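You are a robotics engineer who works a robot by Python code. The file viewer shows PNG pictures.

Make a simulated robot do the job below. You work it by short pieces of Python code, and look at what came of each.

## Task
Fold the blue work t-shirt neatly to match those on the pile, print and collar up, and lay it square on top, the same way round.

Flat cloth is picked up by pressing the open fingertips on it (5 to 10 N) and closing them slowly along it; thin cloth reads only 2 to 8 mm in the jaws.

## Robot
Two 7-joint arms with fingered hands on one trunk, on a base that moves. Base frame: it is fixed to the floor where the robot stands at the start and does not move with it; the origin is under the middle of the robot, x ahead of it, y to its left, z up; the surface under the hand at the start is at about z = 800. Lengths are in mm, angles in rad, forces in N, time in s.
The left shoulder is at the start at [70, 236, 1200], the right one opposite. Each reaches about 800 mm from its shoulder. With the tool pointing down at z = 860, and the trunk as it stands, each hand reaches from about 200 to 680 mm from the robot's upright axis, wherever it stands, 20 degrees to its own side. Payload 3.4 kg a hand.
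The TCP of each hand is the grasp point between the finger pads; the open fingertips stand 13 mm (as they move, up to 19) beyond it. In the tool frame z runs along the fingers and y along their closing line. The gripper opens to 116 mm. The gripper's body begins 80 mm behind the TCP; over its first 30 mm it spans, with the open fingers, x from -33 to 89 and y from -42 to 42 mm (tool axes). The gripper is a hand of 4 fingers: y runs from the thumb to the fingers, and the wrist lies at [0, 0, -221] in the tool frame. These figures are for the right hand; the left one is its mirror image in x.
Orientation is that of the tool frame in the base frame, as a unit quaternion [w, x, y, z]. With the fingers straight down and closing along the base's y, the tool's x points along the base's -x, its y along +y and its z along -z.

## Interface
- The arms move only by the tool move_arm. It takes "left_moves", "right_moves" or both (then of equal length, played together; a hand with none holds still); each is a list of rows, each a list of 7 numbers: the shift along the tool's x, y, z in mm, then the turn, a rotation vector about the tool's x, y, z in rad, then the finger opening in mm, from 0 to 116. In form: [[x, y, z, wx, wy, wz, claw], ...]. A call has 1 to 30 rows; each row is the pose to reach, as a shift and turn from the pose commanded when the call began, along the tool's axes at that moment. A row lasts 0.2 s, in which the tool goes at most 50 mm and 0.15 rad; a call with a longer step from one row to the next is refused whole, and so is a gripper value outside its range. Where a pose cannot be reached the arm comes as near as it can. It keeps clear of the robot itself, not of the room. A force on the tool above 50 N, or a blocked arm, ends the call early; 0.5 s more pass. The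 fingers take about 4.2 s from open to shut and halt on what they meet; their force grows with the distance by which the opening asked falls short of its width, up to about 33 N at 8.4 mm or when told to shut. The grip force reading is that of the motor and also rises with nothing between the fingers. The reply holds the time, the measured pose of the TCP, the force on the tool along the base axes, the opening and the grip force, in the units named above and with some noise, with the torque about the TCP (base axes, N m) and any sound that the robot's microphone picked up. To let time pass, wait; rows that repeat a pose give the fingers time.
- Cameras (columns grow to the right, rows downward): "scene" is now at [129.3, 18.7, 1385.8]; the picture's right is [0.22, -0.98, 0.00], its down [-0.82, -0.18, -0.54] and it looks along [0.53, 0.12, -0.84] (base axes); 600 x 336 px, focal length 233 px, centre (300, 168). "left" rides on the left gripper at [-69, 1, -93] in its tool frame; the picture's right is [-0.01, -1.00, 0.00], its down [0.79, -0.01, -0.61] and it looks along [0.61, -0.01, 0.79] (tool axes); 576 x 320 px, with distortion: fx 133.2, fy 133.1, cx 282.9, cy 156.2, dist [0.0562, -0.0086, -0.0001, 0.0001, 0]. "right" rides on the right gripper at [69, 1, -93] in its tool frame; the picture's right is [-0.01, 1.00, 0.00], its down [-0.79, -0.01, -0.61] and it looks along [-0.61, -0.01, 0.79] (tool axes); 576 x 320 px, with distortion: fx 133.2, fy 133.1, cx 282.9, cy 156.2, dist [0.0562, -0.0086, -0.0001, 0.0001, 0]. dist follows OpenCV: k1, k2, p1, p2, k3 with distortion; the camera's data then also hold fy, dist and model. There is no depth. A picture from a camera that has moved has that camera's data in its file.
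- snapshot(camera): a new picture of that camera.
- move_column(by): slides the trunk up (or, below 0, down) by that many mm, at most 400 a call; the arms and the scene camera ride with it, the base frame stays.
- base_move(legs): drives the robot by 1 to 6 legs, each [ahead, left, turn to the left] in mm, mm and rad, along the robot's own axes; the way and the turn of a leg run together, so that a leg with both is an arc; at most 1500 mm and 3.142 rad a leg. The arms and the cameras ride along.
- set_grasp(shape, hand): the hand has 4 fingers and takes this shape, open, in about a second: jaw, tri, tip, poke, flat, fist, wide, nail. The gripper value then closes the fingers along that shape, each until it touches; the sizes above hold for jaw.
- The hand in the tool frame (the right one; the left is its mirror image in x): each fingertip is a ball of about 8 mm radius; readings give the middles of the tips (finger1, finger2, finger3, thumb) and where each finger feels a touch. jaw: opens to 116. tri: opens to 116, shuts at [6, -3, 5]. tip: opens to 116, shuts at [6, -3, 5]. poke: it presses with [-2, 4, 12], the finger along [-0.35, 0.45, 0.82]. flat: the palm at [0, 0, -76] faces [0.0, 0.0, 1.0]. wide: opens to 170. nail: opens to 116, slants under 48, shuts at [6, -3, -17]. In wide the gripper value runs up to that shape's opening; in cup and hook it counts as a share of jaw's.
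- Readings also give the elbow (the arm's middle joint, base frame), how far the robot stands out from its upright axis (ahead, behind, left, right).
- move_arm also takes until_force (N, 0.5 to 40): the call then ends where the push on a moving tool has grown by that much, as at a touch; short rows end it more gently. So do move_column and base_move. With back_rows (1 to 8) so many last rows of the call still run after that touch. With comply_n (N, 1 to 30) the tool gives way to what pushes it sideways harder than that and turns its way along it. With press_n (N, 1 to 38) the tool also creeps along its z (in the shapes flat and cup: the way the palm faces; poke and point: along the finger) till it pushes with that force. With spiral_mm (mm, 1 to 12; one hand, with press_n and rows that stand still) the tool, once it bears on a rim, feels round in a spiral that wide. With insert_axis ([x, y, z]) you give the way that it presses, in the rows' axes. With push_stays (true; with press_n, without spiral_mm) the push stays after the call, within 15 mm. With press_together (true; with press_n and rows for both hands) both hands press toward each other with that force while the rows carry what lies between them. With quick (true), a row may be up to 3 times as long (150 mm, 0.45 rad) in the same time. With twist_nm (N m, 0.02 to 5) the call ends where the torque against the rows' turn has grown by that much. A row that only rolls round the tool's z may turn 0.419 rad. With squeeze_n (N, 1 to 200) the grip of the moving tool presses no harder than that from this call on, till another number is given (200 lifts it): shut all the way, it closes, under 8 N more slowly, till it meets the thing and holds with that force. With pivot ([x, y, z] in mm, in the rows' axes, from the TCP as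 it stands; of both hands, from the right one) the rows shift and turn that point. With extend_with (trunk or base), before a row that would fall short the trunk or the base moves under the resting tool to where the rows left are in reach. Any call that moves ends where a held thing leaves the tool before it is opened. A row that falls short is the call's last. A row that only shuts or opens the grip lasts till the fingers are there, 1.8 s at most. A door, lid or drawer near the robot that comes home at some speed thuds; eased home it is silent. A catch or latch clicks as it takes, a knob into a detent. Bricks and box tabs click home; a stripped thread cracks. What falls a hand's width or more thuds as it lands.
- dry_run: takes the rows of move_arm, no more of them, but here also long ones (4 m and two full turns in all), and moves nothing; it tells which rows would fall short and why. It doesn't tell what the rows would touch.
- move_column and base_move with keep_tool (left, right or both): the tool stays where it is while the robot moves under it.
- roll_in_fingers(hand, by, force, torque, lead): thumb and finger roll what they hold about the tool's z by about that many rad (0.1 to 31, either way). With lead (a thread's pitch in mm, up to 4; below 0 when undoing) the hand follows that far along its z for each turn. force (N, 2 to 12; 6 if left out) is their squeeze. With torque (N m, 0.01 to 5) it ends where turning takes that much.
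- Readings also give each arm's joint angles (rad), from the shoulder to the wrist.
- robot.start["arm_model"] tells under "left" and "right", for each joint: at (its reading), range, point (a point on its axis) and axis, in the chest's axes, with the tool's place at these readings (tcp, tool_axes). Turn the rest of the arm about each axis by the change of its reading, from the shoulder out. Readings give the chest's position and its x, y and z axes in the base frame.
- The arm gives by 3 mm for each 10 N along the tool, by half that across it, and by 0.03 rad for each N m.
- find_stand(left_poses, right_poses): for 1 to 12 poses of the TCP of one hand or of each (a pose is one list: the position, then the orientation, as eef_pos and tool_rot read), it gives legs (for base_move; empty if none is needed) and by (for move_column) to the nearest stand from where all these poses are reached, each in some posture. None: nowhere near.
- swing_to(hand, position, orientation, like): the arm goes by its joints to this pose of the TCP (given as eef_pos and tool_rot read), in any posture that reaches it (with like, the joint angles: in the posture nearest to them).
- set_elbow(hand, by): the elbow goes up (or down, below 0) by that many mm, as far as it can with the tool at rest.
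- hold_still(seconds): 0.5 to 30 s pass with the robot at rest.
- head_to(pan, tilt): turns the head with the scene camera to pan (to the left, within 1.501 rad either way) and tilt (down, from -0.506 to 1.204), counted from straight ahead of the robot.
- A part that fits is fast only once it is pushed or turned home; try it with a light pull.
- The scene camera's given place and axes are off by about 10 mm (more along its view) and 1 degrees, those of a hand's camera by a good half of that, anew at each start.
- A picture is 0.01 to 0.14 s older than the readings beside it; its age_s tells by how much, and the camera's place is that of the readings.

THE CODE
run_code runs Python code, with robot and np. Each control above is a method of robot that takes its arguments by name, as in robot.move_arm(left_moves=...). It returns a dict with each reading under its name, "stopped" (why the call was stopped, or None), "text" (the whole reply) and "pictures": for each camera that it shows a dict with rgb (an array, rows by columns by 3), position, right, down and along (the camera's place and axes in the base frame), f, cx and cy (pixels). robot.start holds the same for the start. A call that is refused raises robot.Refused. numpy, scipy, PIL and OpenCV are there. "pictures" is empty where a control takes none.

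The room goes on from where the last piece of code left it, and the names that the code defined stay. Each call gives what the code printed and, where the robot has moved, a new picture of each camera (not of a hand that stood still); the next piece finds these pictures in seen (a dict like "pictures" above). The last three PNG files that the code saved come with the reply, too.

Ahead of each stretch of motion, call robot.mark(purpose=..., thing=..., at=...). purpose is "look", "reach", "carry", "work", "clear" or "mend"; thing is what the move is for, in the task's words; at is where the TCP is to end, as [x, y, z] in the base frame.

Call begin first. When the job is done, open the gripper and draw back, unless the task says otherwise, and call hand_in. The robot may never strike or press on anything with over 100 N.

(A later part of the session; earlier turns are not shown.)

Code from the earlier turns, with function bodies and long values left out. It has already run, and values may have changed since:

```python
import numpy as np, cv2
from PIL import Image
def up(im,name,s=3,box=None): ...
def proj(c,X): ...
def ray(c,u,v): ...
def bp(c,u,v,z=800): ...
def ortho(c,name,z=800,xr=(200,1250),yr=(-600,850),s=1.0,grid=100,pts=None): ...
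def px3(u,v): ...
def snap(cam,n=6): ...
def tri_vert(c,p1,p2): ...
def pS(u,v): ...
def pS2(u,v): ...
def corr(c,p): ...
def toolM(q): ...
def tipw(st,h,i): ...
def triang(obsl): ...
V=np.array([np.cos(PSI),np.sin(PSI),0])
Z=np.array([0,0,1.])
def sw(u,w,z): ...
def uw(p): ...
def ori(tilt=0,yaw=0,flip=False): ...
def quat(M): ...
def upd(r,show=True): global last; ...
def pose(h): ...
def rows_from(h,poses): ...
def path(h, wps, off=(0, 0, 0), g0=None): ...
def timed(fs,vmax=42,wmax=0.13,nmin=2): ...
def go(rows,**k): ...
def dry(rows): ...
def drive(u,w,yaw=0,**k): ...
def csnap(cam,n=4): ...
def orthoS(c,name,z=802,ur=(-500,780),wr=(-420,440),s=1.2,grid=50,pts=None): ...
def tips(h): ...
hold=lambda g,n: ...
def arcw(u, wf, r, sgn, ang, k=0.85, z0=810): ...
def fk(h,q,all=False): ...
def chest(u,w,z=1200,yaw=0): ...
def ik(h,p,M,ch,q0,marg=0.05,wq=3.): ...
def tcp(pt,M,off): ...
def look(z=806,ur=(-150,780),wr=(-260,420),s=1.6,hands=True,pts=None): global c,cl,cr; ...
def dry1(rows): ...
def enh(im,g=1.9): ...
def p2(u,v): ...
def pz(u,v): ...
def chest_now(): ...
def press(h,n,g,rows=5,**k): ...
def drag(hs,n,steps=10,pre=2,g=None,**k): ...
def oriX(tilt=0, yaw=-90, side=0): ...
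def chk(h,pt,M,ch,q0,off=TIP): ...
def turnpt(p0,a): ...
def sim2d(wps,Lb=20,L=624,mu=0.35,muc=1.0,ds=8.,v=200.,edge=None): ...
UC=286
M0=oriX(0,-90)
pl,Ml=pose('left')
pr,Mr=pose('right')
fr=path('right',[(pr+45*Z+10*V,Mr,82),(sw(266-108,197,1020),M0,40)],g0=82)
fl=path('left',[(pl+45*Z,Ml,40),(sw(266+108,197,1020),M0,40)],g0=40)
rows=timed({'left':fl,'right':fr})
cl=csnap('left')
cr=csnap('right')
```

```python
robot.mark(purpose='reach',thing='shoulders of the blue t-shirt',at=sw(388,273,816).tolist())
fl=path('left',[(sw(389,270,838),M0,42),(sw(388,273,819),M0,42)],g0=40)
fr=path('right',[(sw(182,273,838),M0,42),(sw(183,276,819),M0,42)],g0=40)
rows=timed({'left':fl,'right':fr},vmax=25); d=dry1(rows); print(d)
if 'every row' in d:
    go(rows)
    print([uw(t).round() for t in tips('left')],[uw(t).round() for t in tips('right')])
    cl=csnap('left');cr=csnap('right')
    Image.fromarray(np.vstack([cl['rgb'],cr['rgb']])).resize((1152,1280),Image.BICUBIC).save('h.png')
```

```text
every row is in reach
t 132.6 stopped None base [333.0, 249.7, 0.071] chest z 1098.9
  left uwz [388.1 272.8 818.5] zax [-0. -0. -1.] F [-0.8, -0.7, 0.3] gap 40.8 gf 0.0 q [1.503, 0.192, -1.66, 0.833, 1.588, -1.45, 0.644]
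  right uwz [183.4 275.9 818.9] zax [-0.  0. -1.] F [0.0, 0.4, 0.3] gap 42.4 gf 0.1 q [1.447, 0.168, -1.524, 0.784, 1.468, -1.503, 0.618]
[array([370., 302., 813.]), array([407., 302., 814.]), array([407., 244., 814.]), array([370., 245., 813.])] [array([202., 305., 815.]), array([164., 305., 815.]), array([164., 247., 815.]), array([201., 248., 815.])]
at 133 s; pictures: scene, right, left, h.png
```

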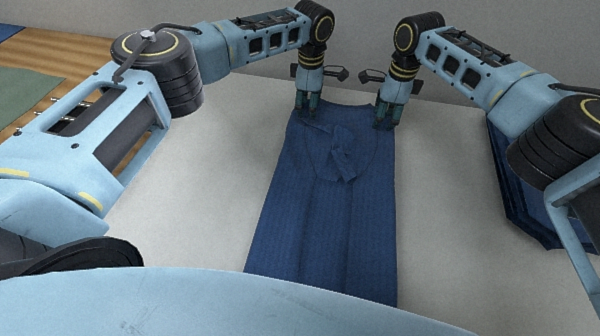

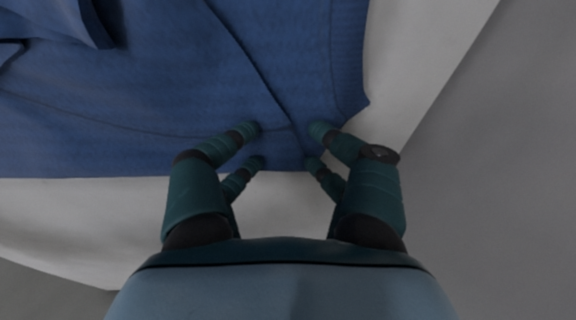

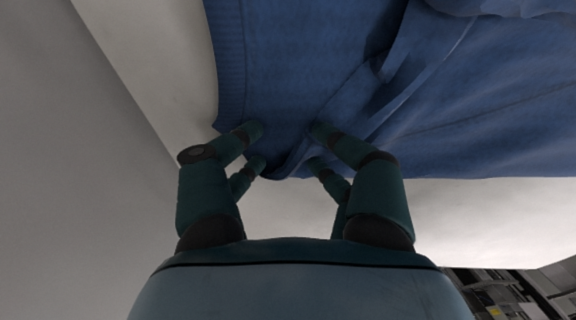

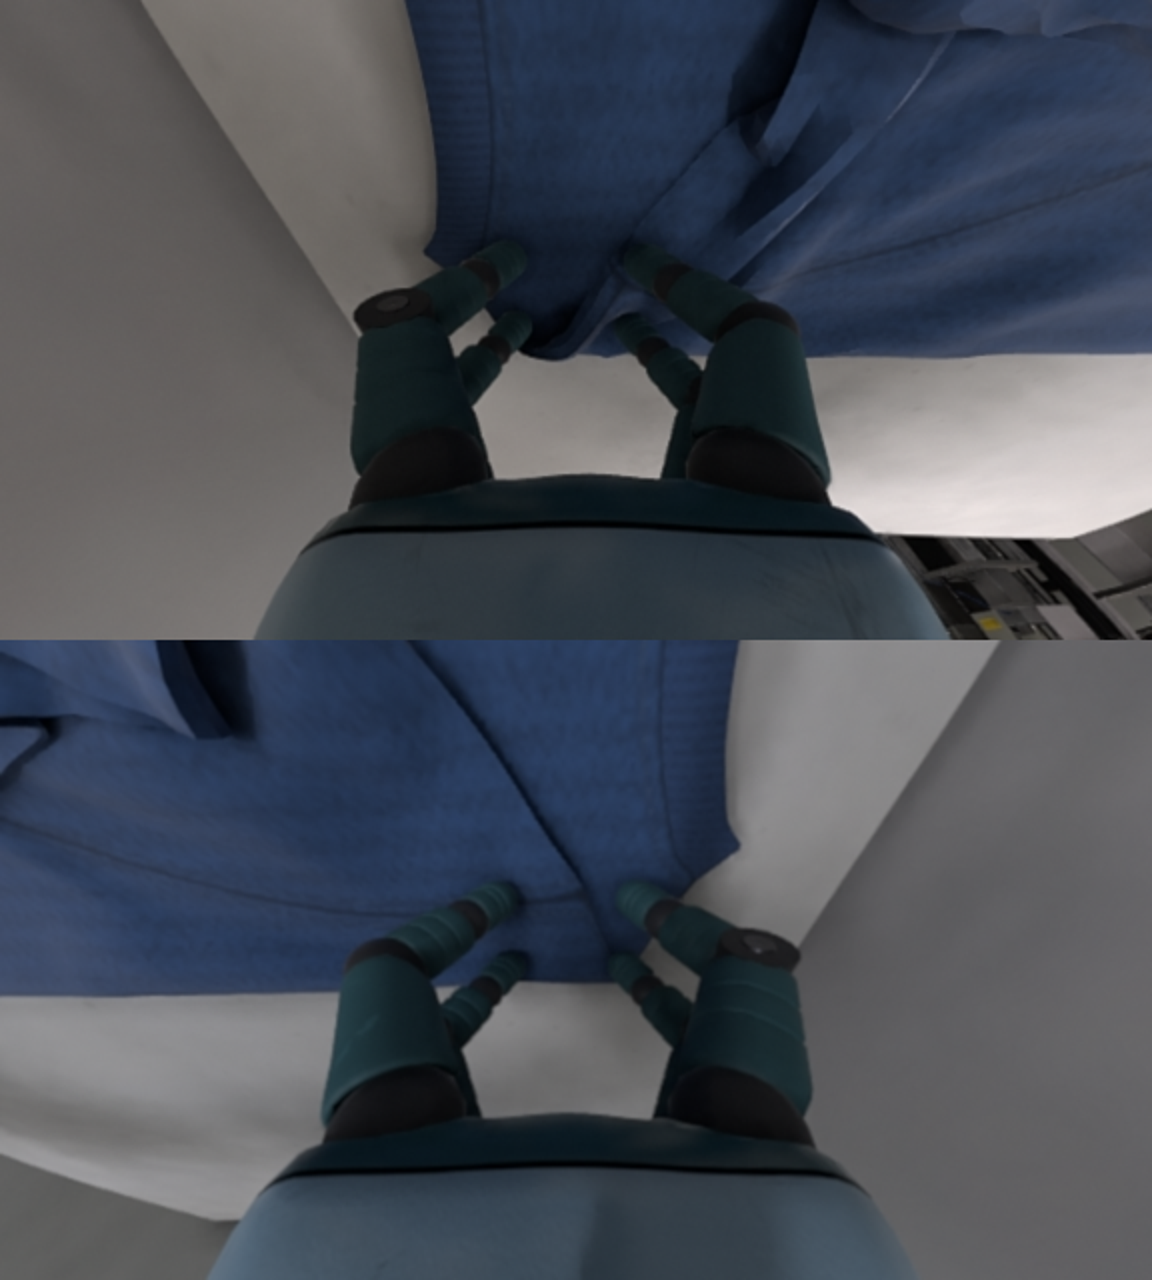

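```python
robot.mark(purpose='work',thing='shoulders of the blue t-shirt',at=sw(388,259,815).tolist())
gs=[42]*5+[38,34,30,26,22,18,13,7,0,0]
rows={}
for h in('left','right'):
    p,M=pose(h); rows[h+'_moves']=rows_from(h,[(p-V*(42-max(g,14))/2,M,g) for g in gs])
go(rows,press_n=8)
print([uw(t).round() for t in tips('left')],[uw(t).round() for t in tips('right')])
look(z=808,ur=(50,520),wr=(-100,400),s=2)
```

```text
t 135.9 stopped None base [333.0, 249.7, 0.071] chest z 1098.9
  left uwz [387.9 258.8 814.1] zax [ 0.  0. -1.] F [0.6, -0.8, 7.7] gap 13.5 gf 32.6 q [1.496, 0.248, -1.662, 0.951, 1.569, -1.44, 0.709]
  right uwz [183.6 261.6 814.3] zax [-0.  0. -1.] F [0.8, 0.7, 6.6] gap 13.3 gf 32.7 q [1.429, 0.23, -1.522, 0.911, 1.454, -1.499, 0.684]
[array([369., 264., 814.]), array([407., 267., 812.]), array([407., 252., 813.]), array([369., 250., 813.])] [array([202., 269., 813.]), array([165., 270., 812.]), array([164., 254., 812.]), array([201., 253., 812.])]
at 137 s; pictures: scene, right, left, s.png, o1.png, h.png
```

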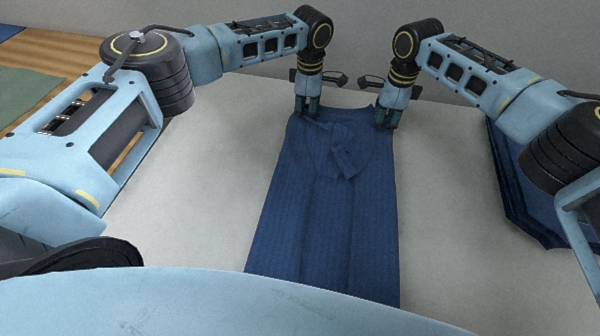

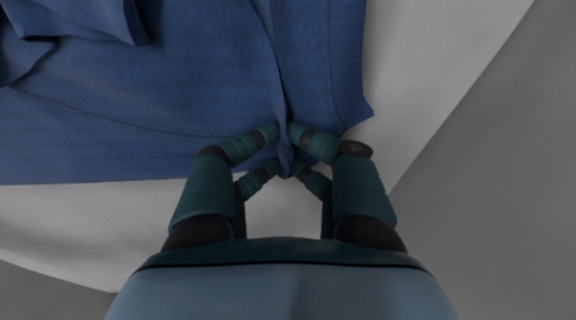

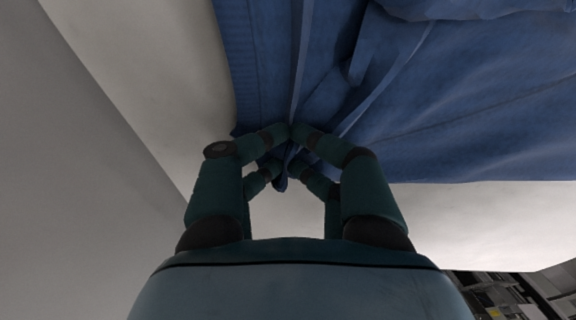

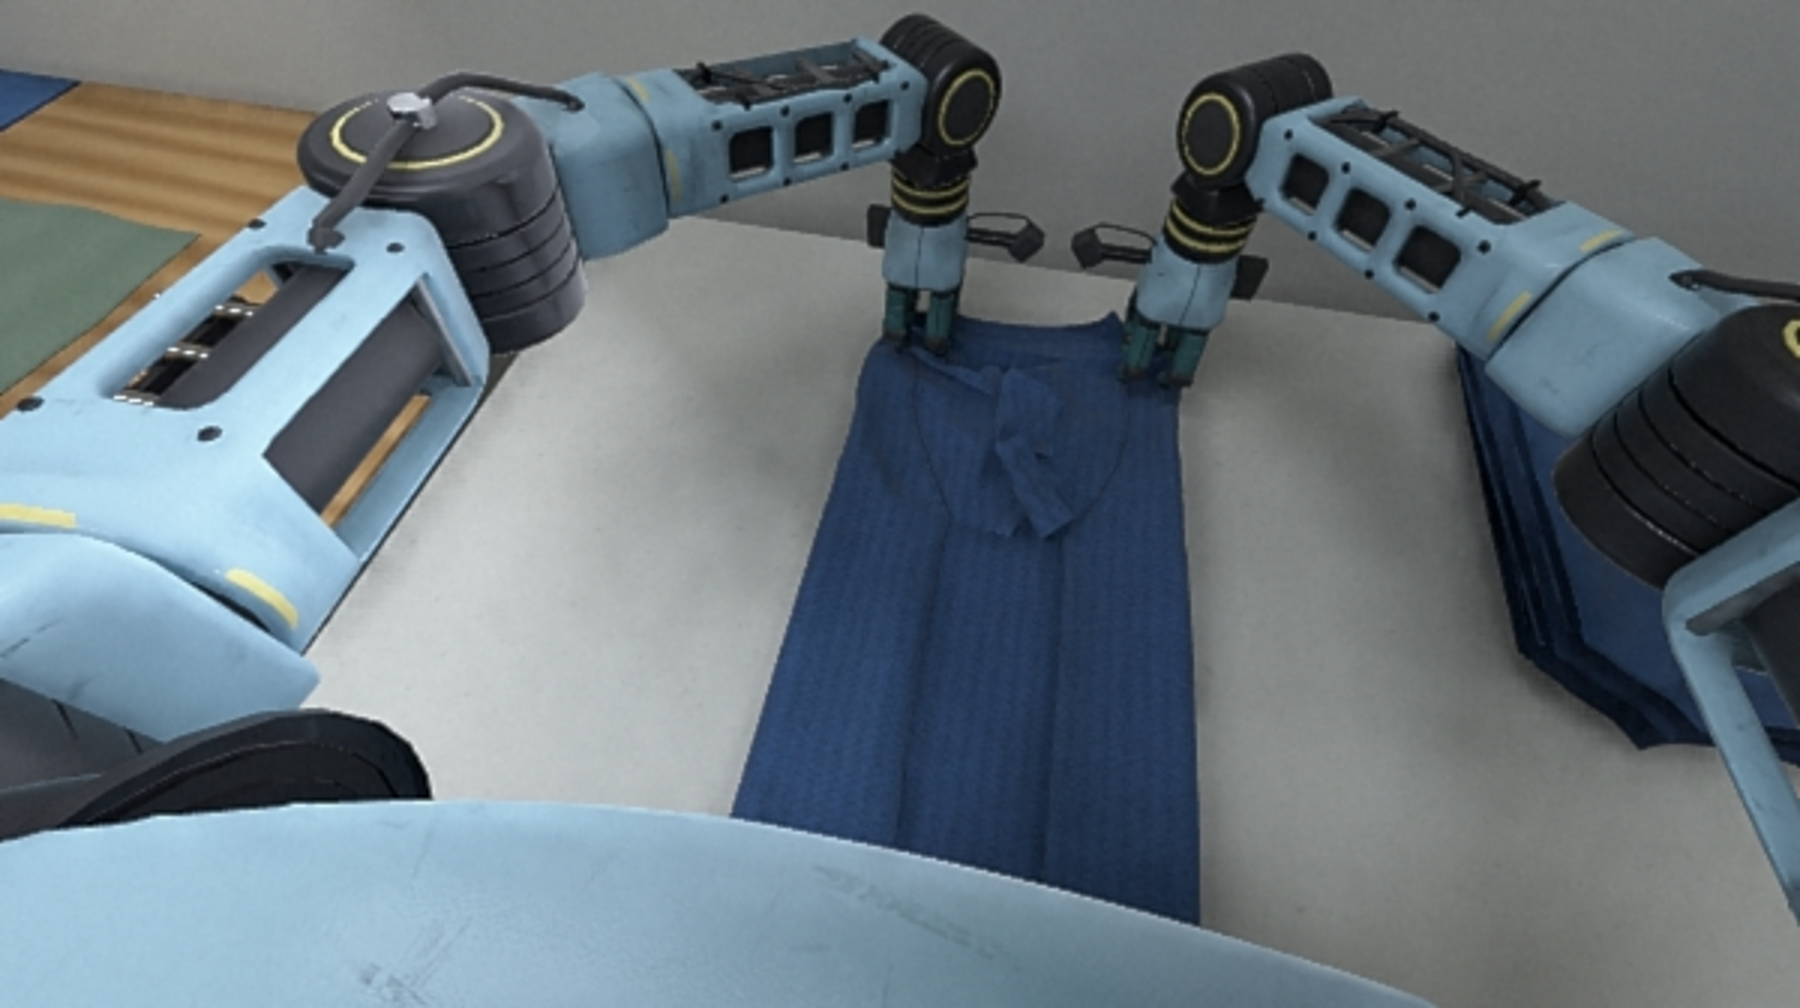

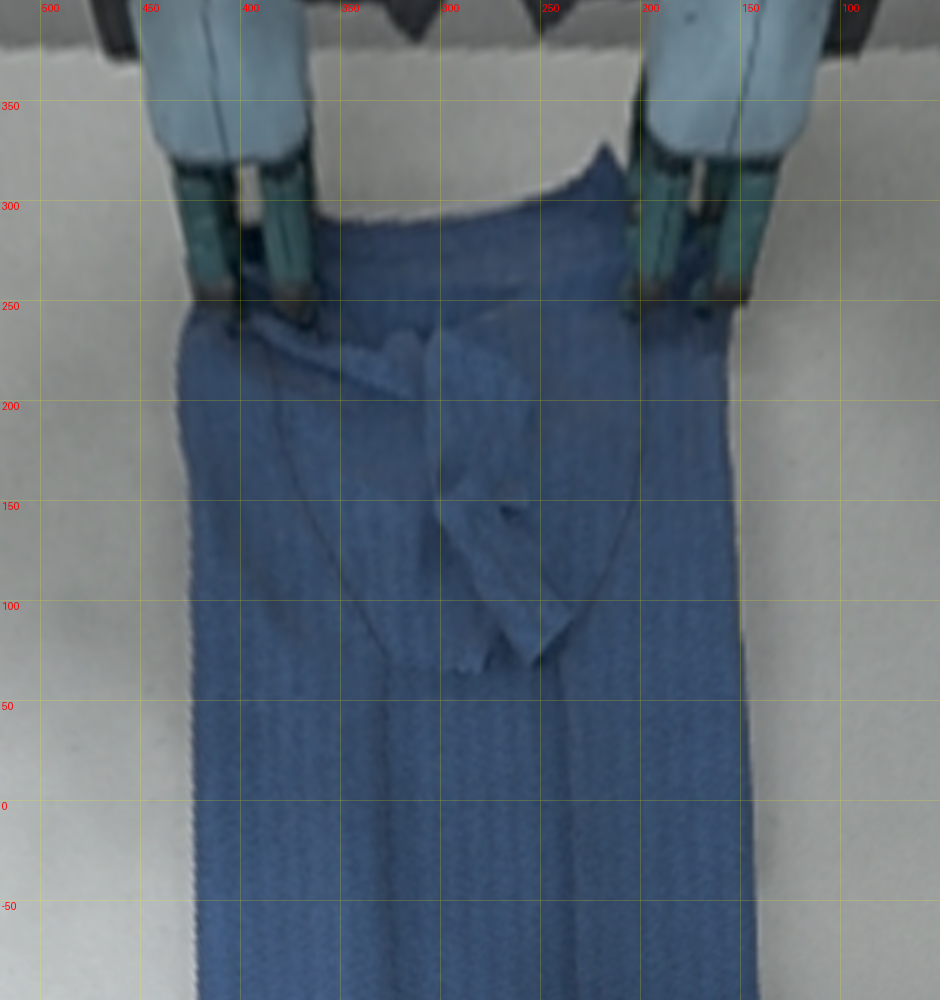

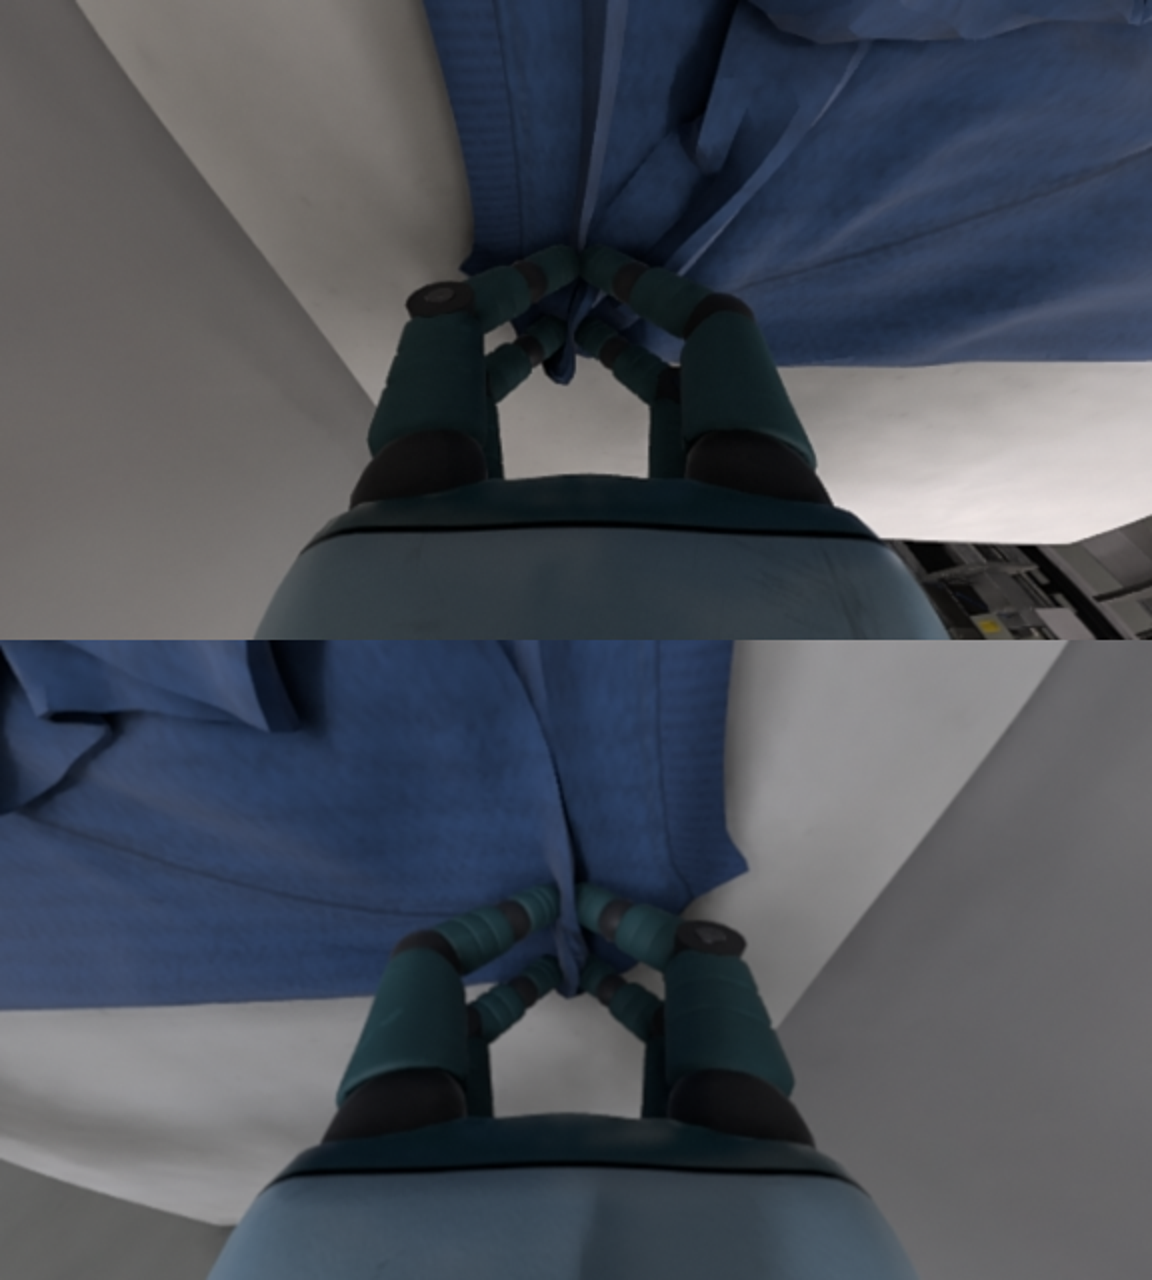

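```python
robot.mark(purpose='work',thing='blue t-shirt (half fold)',at=sw(388,195,1065).tolist())
fl=path('left',[(sw(388,250,835),M0,0),(sw(388,200,885),M0,0)],g0=0)
fr=path('right',[(sw(183,253,835),M0,0),(sw(183,203,885),M0,0)],g0=0)
rows=timed({'left':fl,'right':fr},vmax=22); go(rows)
look(z=808,ur=(50,520),wr=(-200,400),s=2)
```

```text
t 139.0 stopped None base [333.0, 249.7, 0.071] chest z 1099.8
  left uwz [388.5 199.9 881.7] zax [ 0. -0. -1.] F [-0.3, -0.9, -0.3] gap 13.5 gf 33.0 q [1.614, 0.464, -1.614, 1.41, 1.611, -1.55, 0.946]
  right uwz [182.5 203.  881.5] zax [ 0.   -0.01 -1.  ] F [0.2, 1.3, -0.9] gap 13.3 gf 33.6 q [1.511, 0.447, -1.47, 1.389, 1.496, -1.637, 0.93]
at 139 s; pictures: scene, right, left, s.png, o1.png, h.png
```

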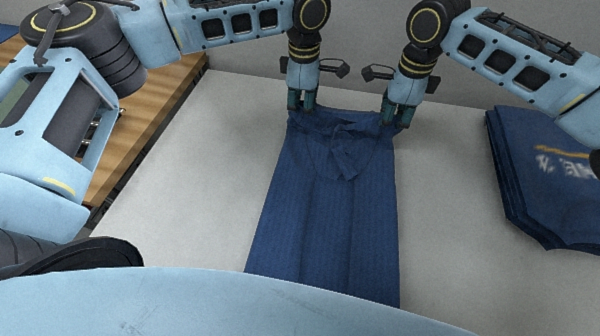

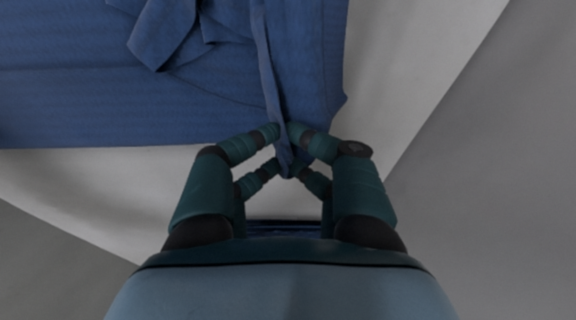

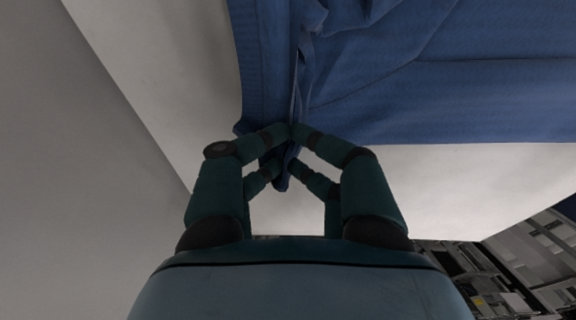

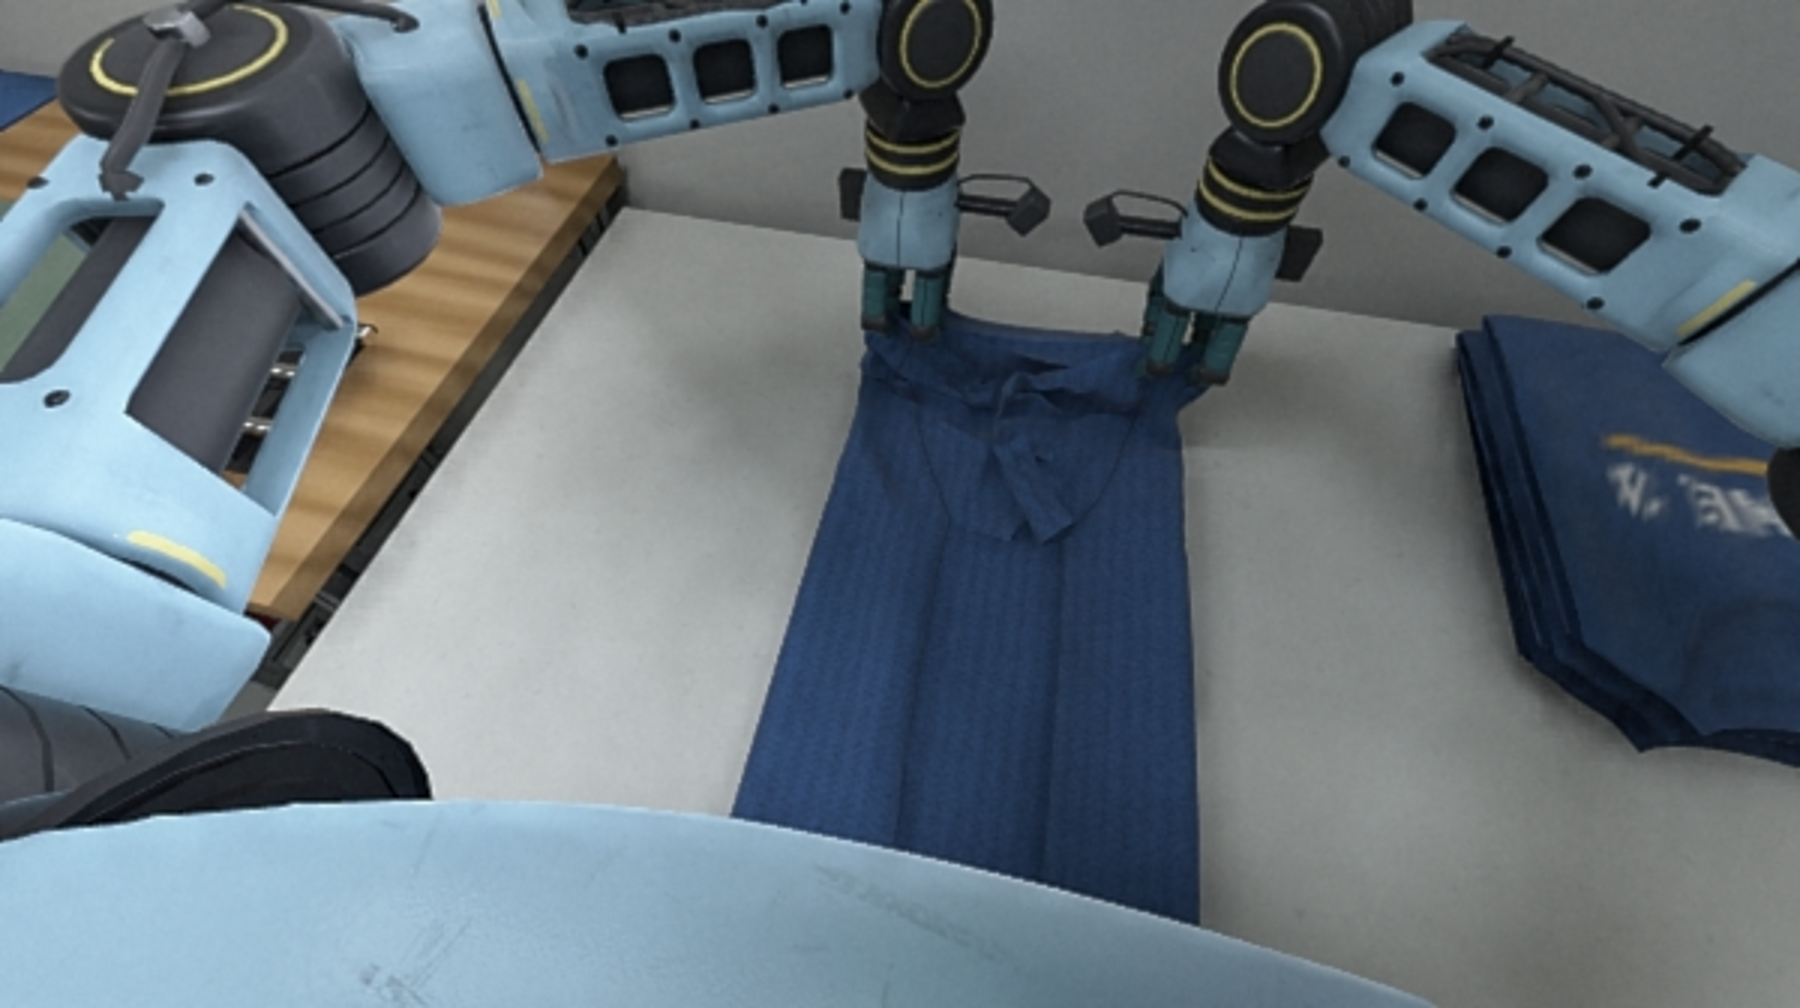

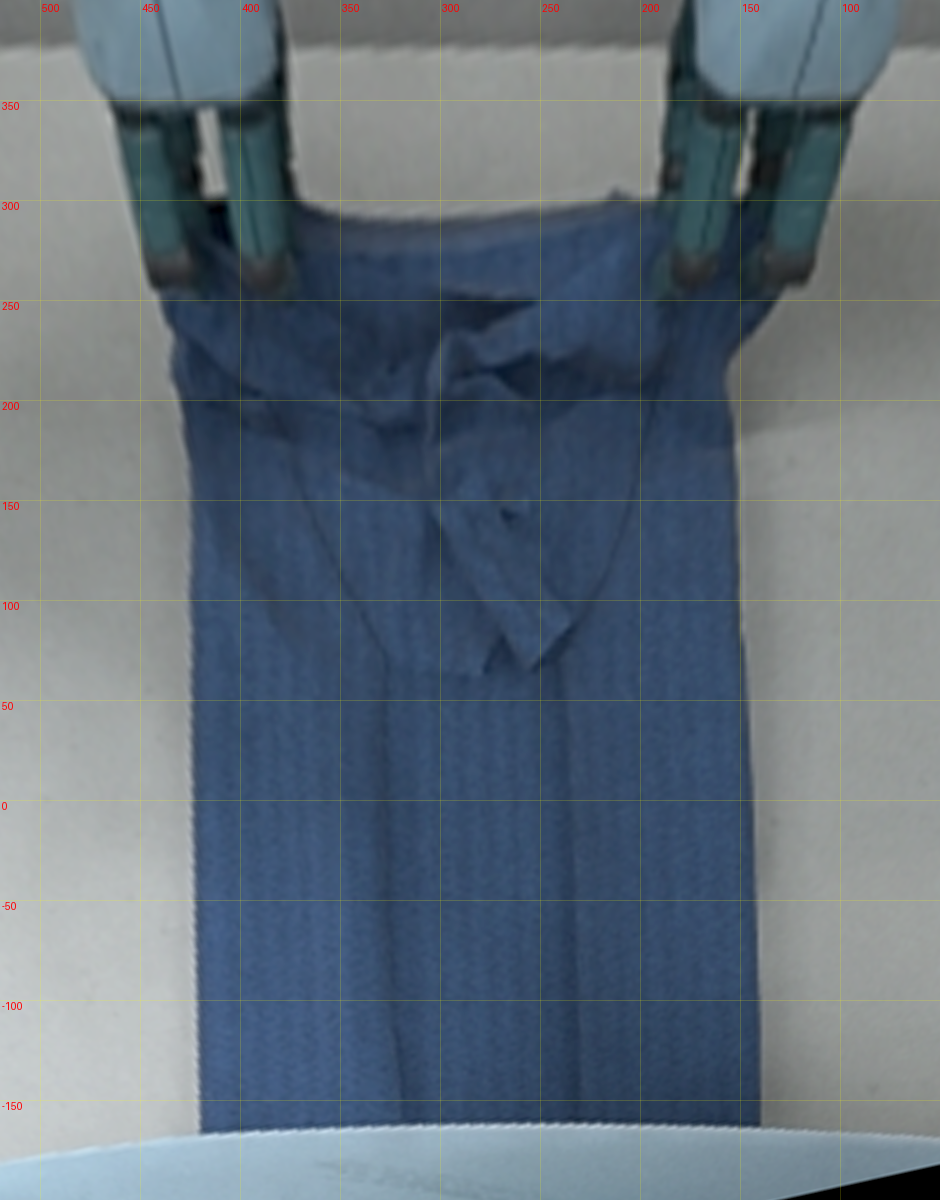

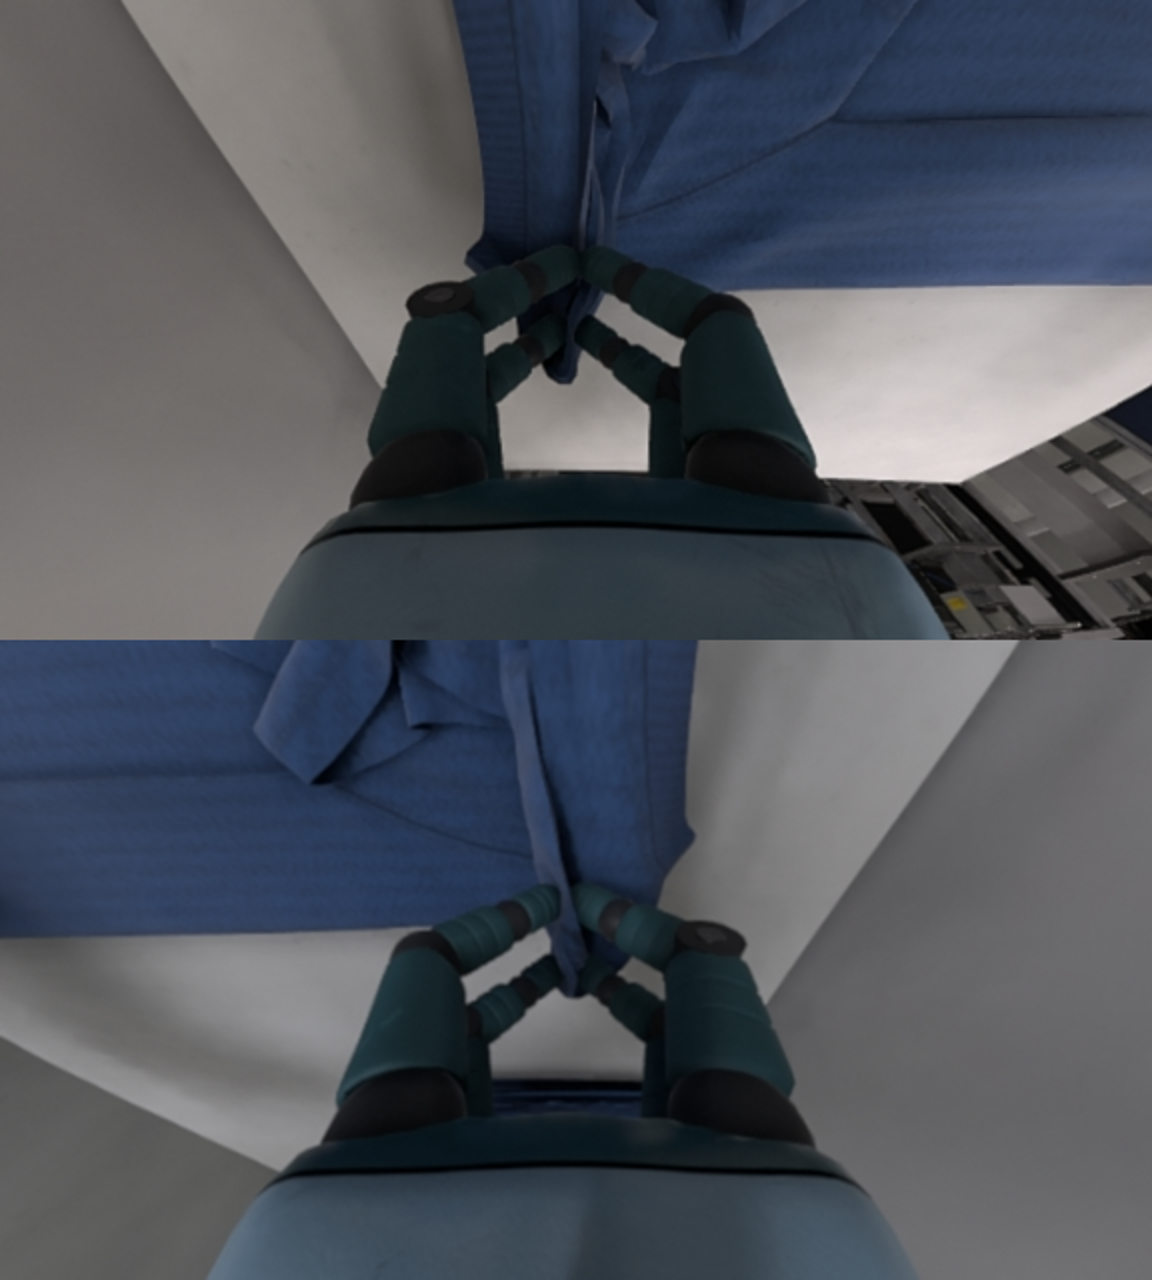

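```python
upd(robot.move_column(by=180))
look(z=806,ur=(50,520),wr=(-250,400),s=2)
orthoS(cl,'o2.png',z=806,ur=(100,480),wr=(-450,200),s=1.6)
orthoS(cr,'o3.png',z=806,ur=(100,480),wr=(-450,200),s=1.6)
Image.fromarray(np.hstack([np.array(Image.open('o2.png')),np.array(Image.open('o3.png'))])).save('o2.png')
Image.open('s.png').save('s.png');Image.open('h.png').save('h.png');Image.open('o2.png').save('o2.png')
```

```text
t 141.8 stopped None base [333.0, 249.7, 0.071] chest z 1280.2
  left uwz [ 388.7  199.7 1061.2] zax [-0. -0. -1.] F [-0.5, -0.9, -0.8] gap 13.5 gf 33.1 q [1.606, 0.466, -1.606, 1.412, 1.604, -1.553, 0.948]
  right uwz [ 182.9  203.3 1060.6] zax [ 0.   -0.01 -1.  ] F [0.3, 1.3, -1.2] gap 13.3 gf 32.6 q [1.517, 0.447, -1.482, 1.389, 1.503, -1.627, 0.932]
at 142 s; pictures: scene, right, left, s.png, h.png, o2.png
```

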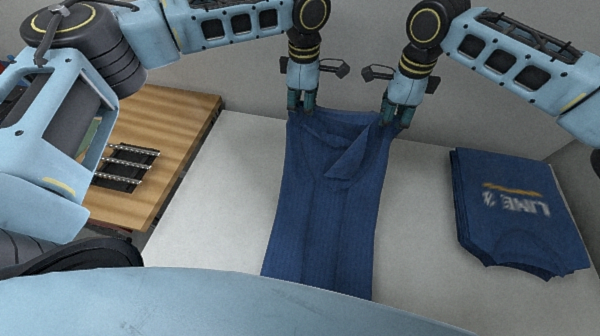

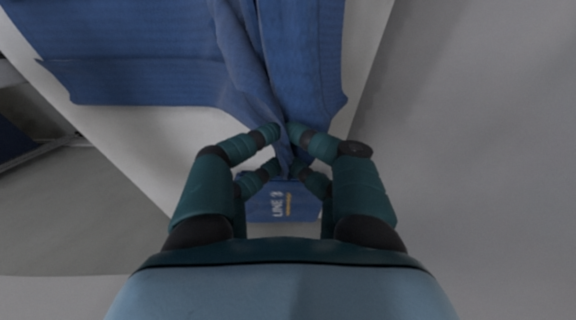

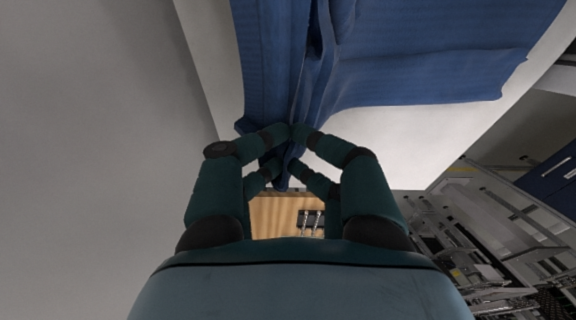

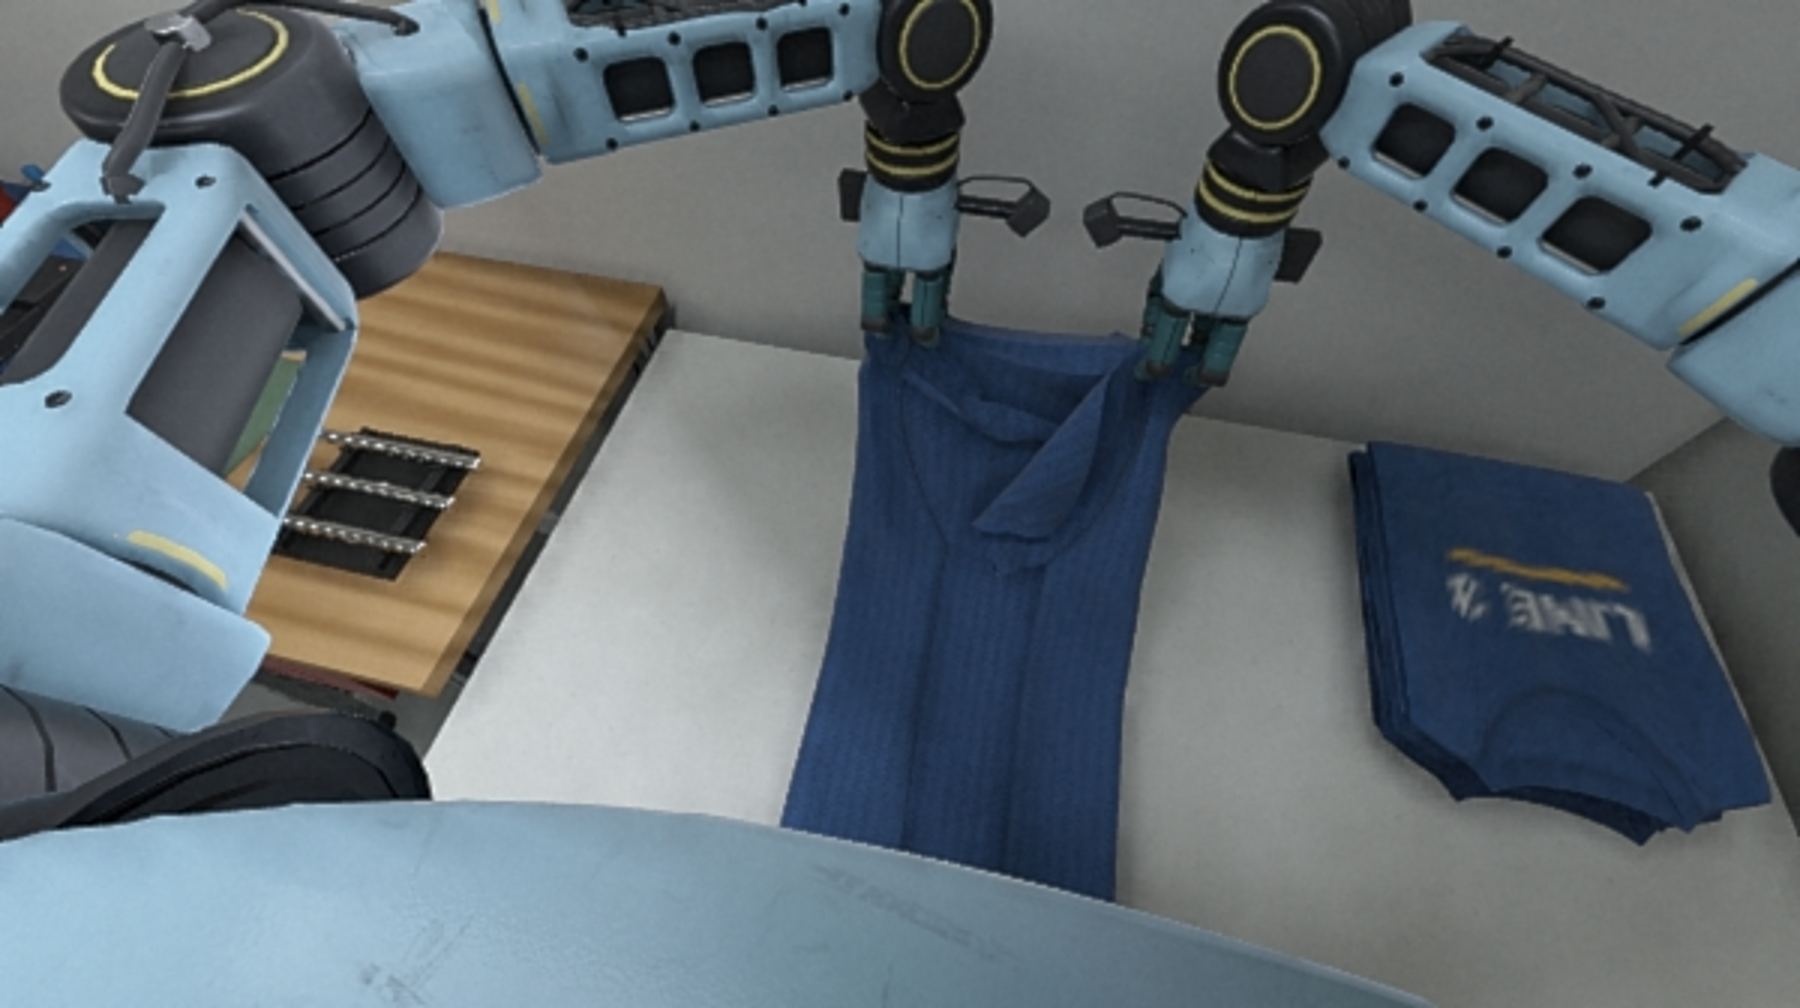

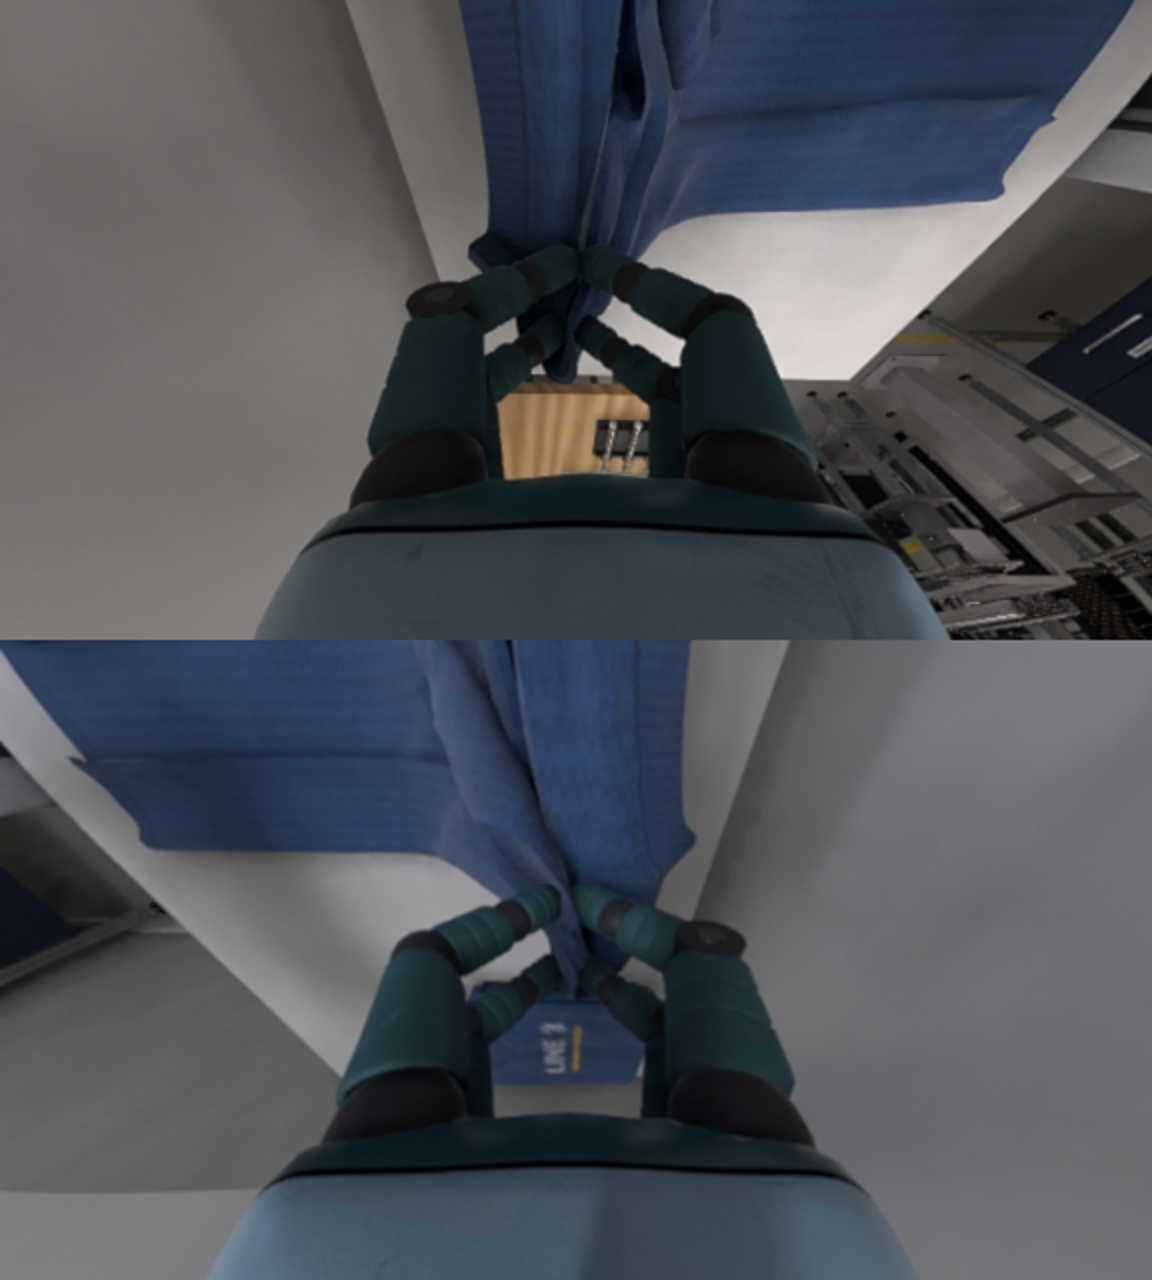

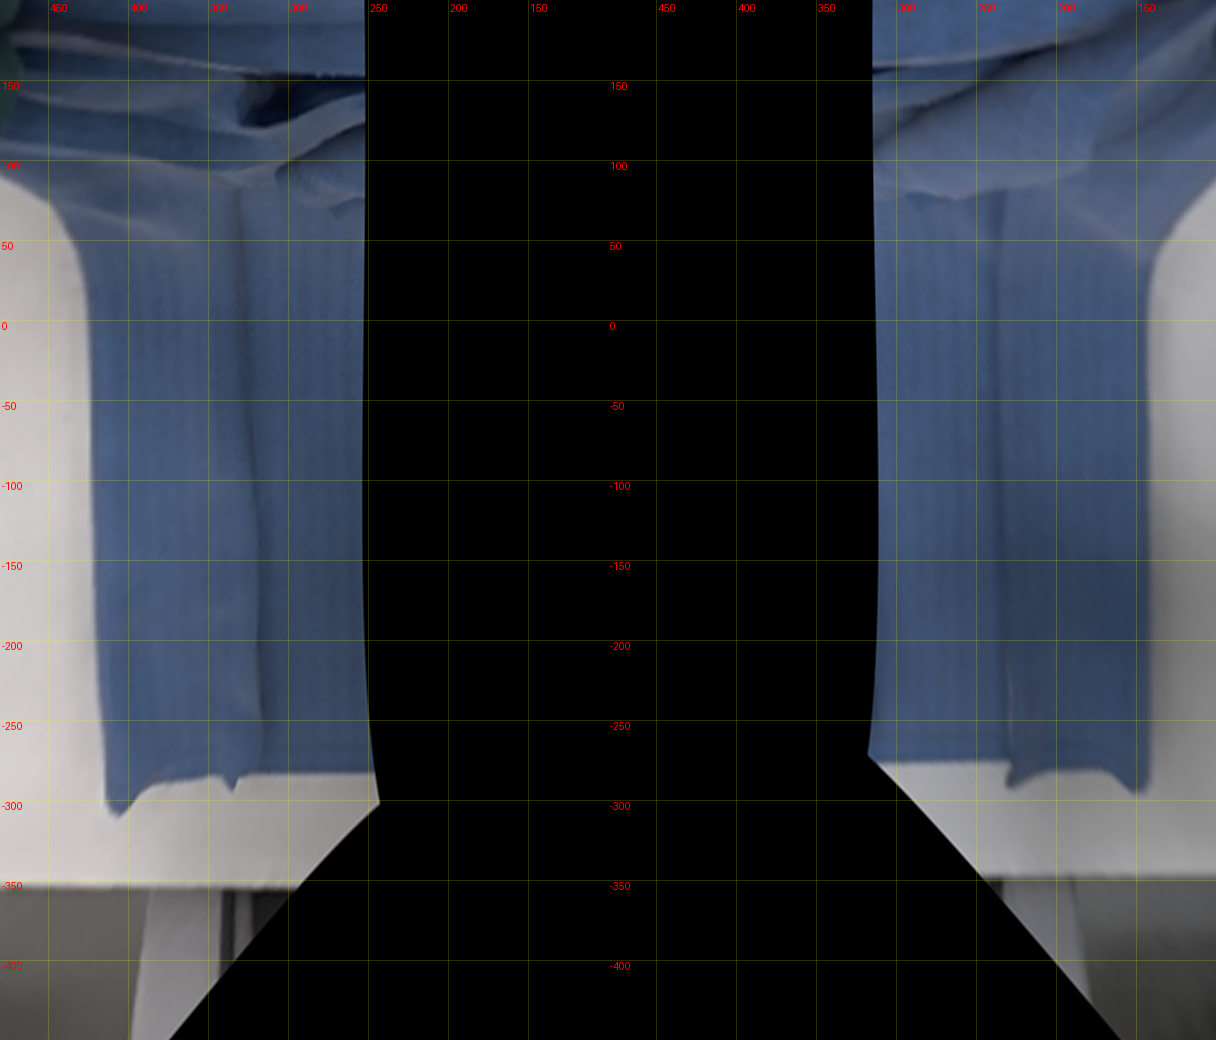

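```python
robot.mark(purpose='work',thing='blue t-shirt (half fold)',at=sw(388,-15,1061).tolist())
upd(robot.base_move(legs=[[-215,0,0]]))
look(z=806,ur=(50,520),wr=(-400,200),s=2)
orthoS(cl,'o2.png',z=806,ur=(100,480),wr=(-400,200),s=1.6)
orthoS(cr,'o3.png',z=806,ur=(100,480),wr=(-400,200),s=1.6)
Image.fromarray(np.hstack([np.array(Image.open('o2.png')),np.array(Image.open('o3.png'))])).save('o2.png')
Image.open('s.png').save('s.png');Image.open('h.png').save('h.png');Image.open('o2.png').save('o2.png')
```

```text
t 144.6 stopped None base [111.9, 234.5, 0.07] chest z 1280.1
  left uwz [ 390.8  -25.3 1062.4] zax [ 0. -0. -1.] F [-0.5, -1.0, -0.9] gap 13.5 gf 32.7 q [1.606, 0.468, -1.606, 1.414, 1.604, -1.553, 0.948]
  right uwz [ 184.4  -21.7 1062.5] zax [ 0.01 -0.01 -1.  ] F [0.4, 0.8, -0.9] gap 13.3 gf 32.6 q [1.518, 0.449, -1.482, 1.393, 1.504, -1.628, 0.934]
at 146 s; pictures: scene, right, left, s.png, h.png, o2.png
```

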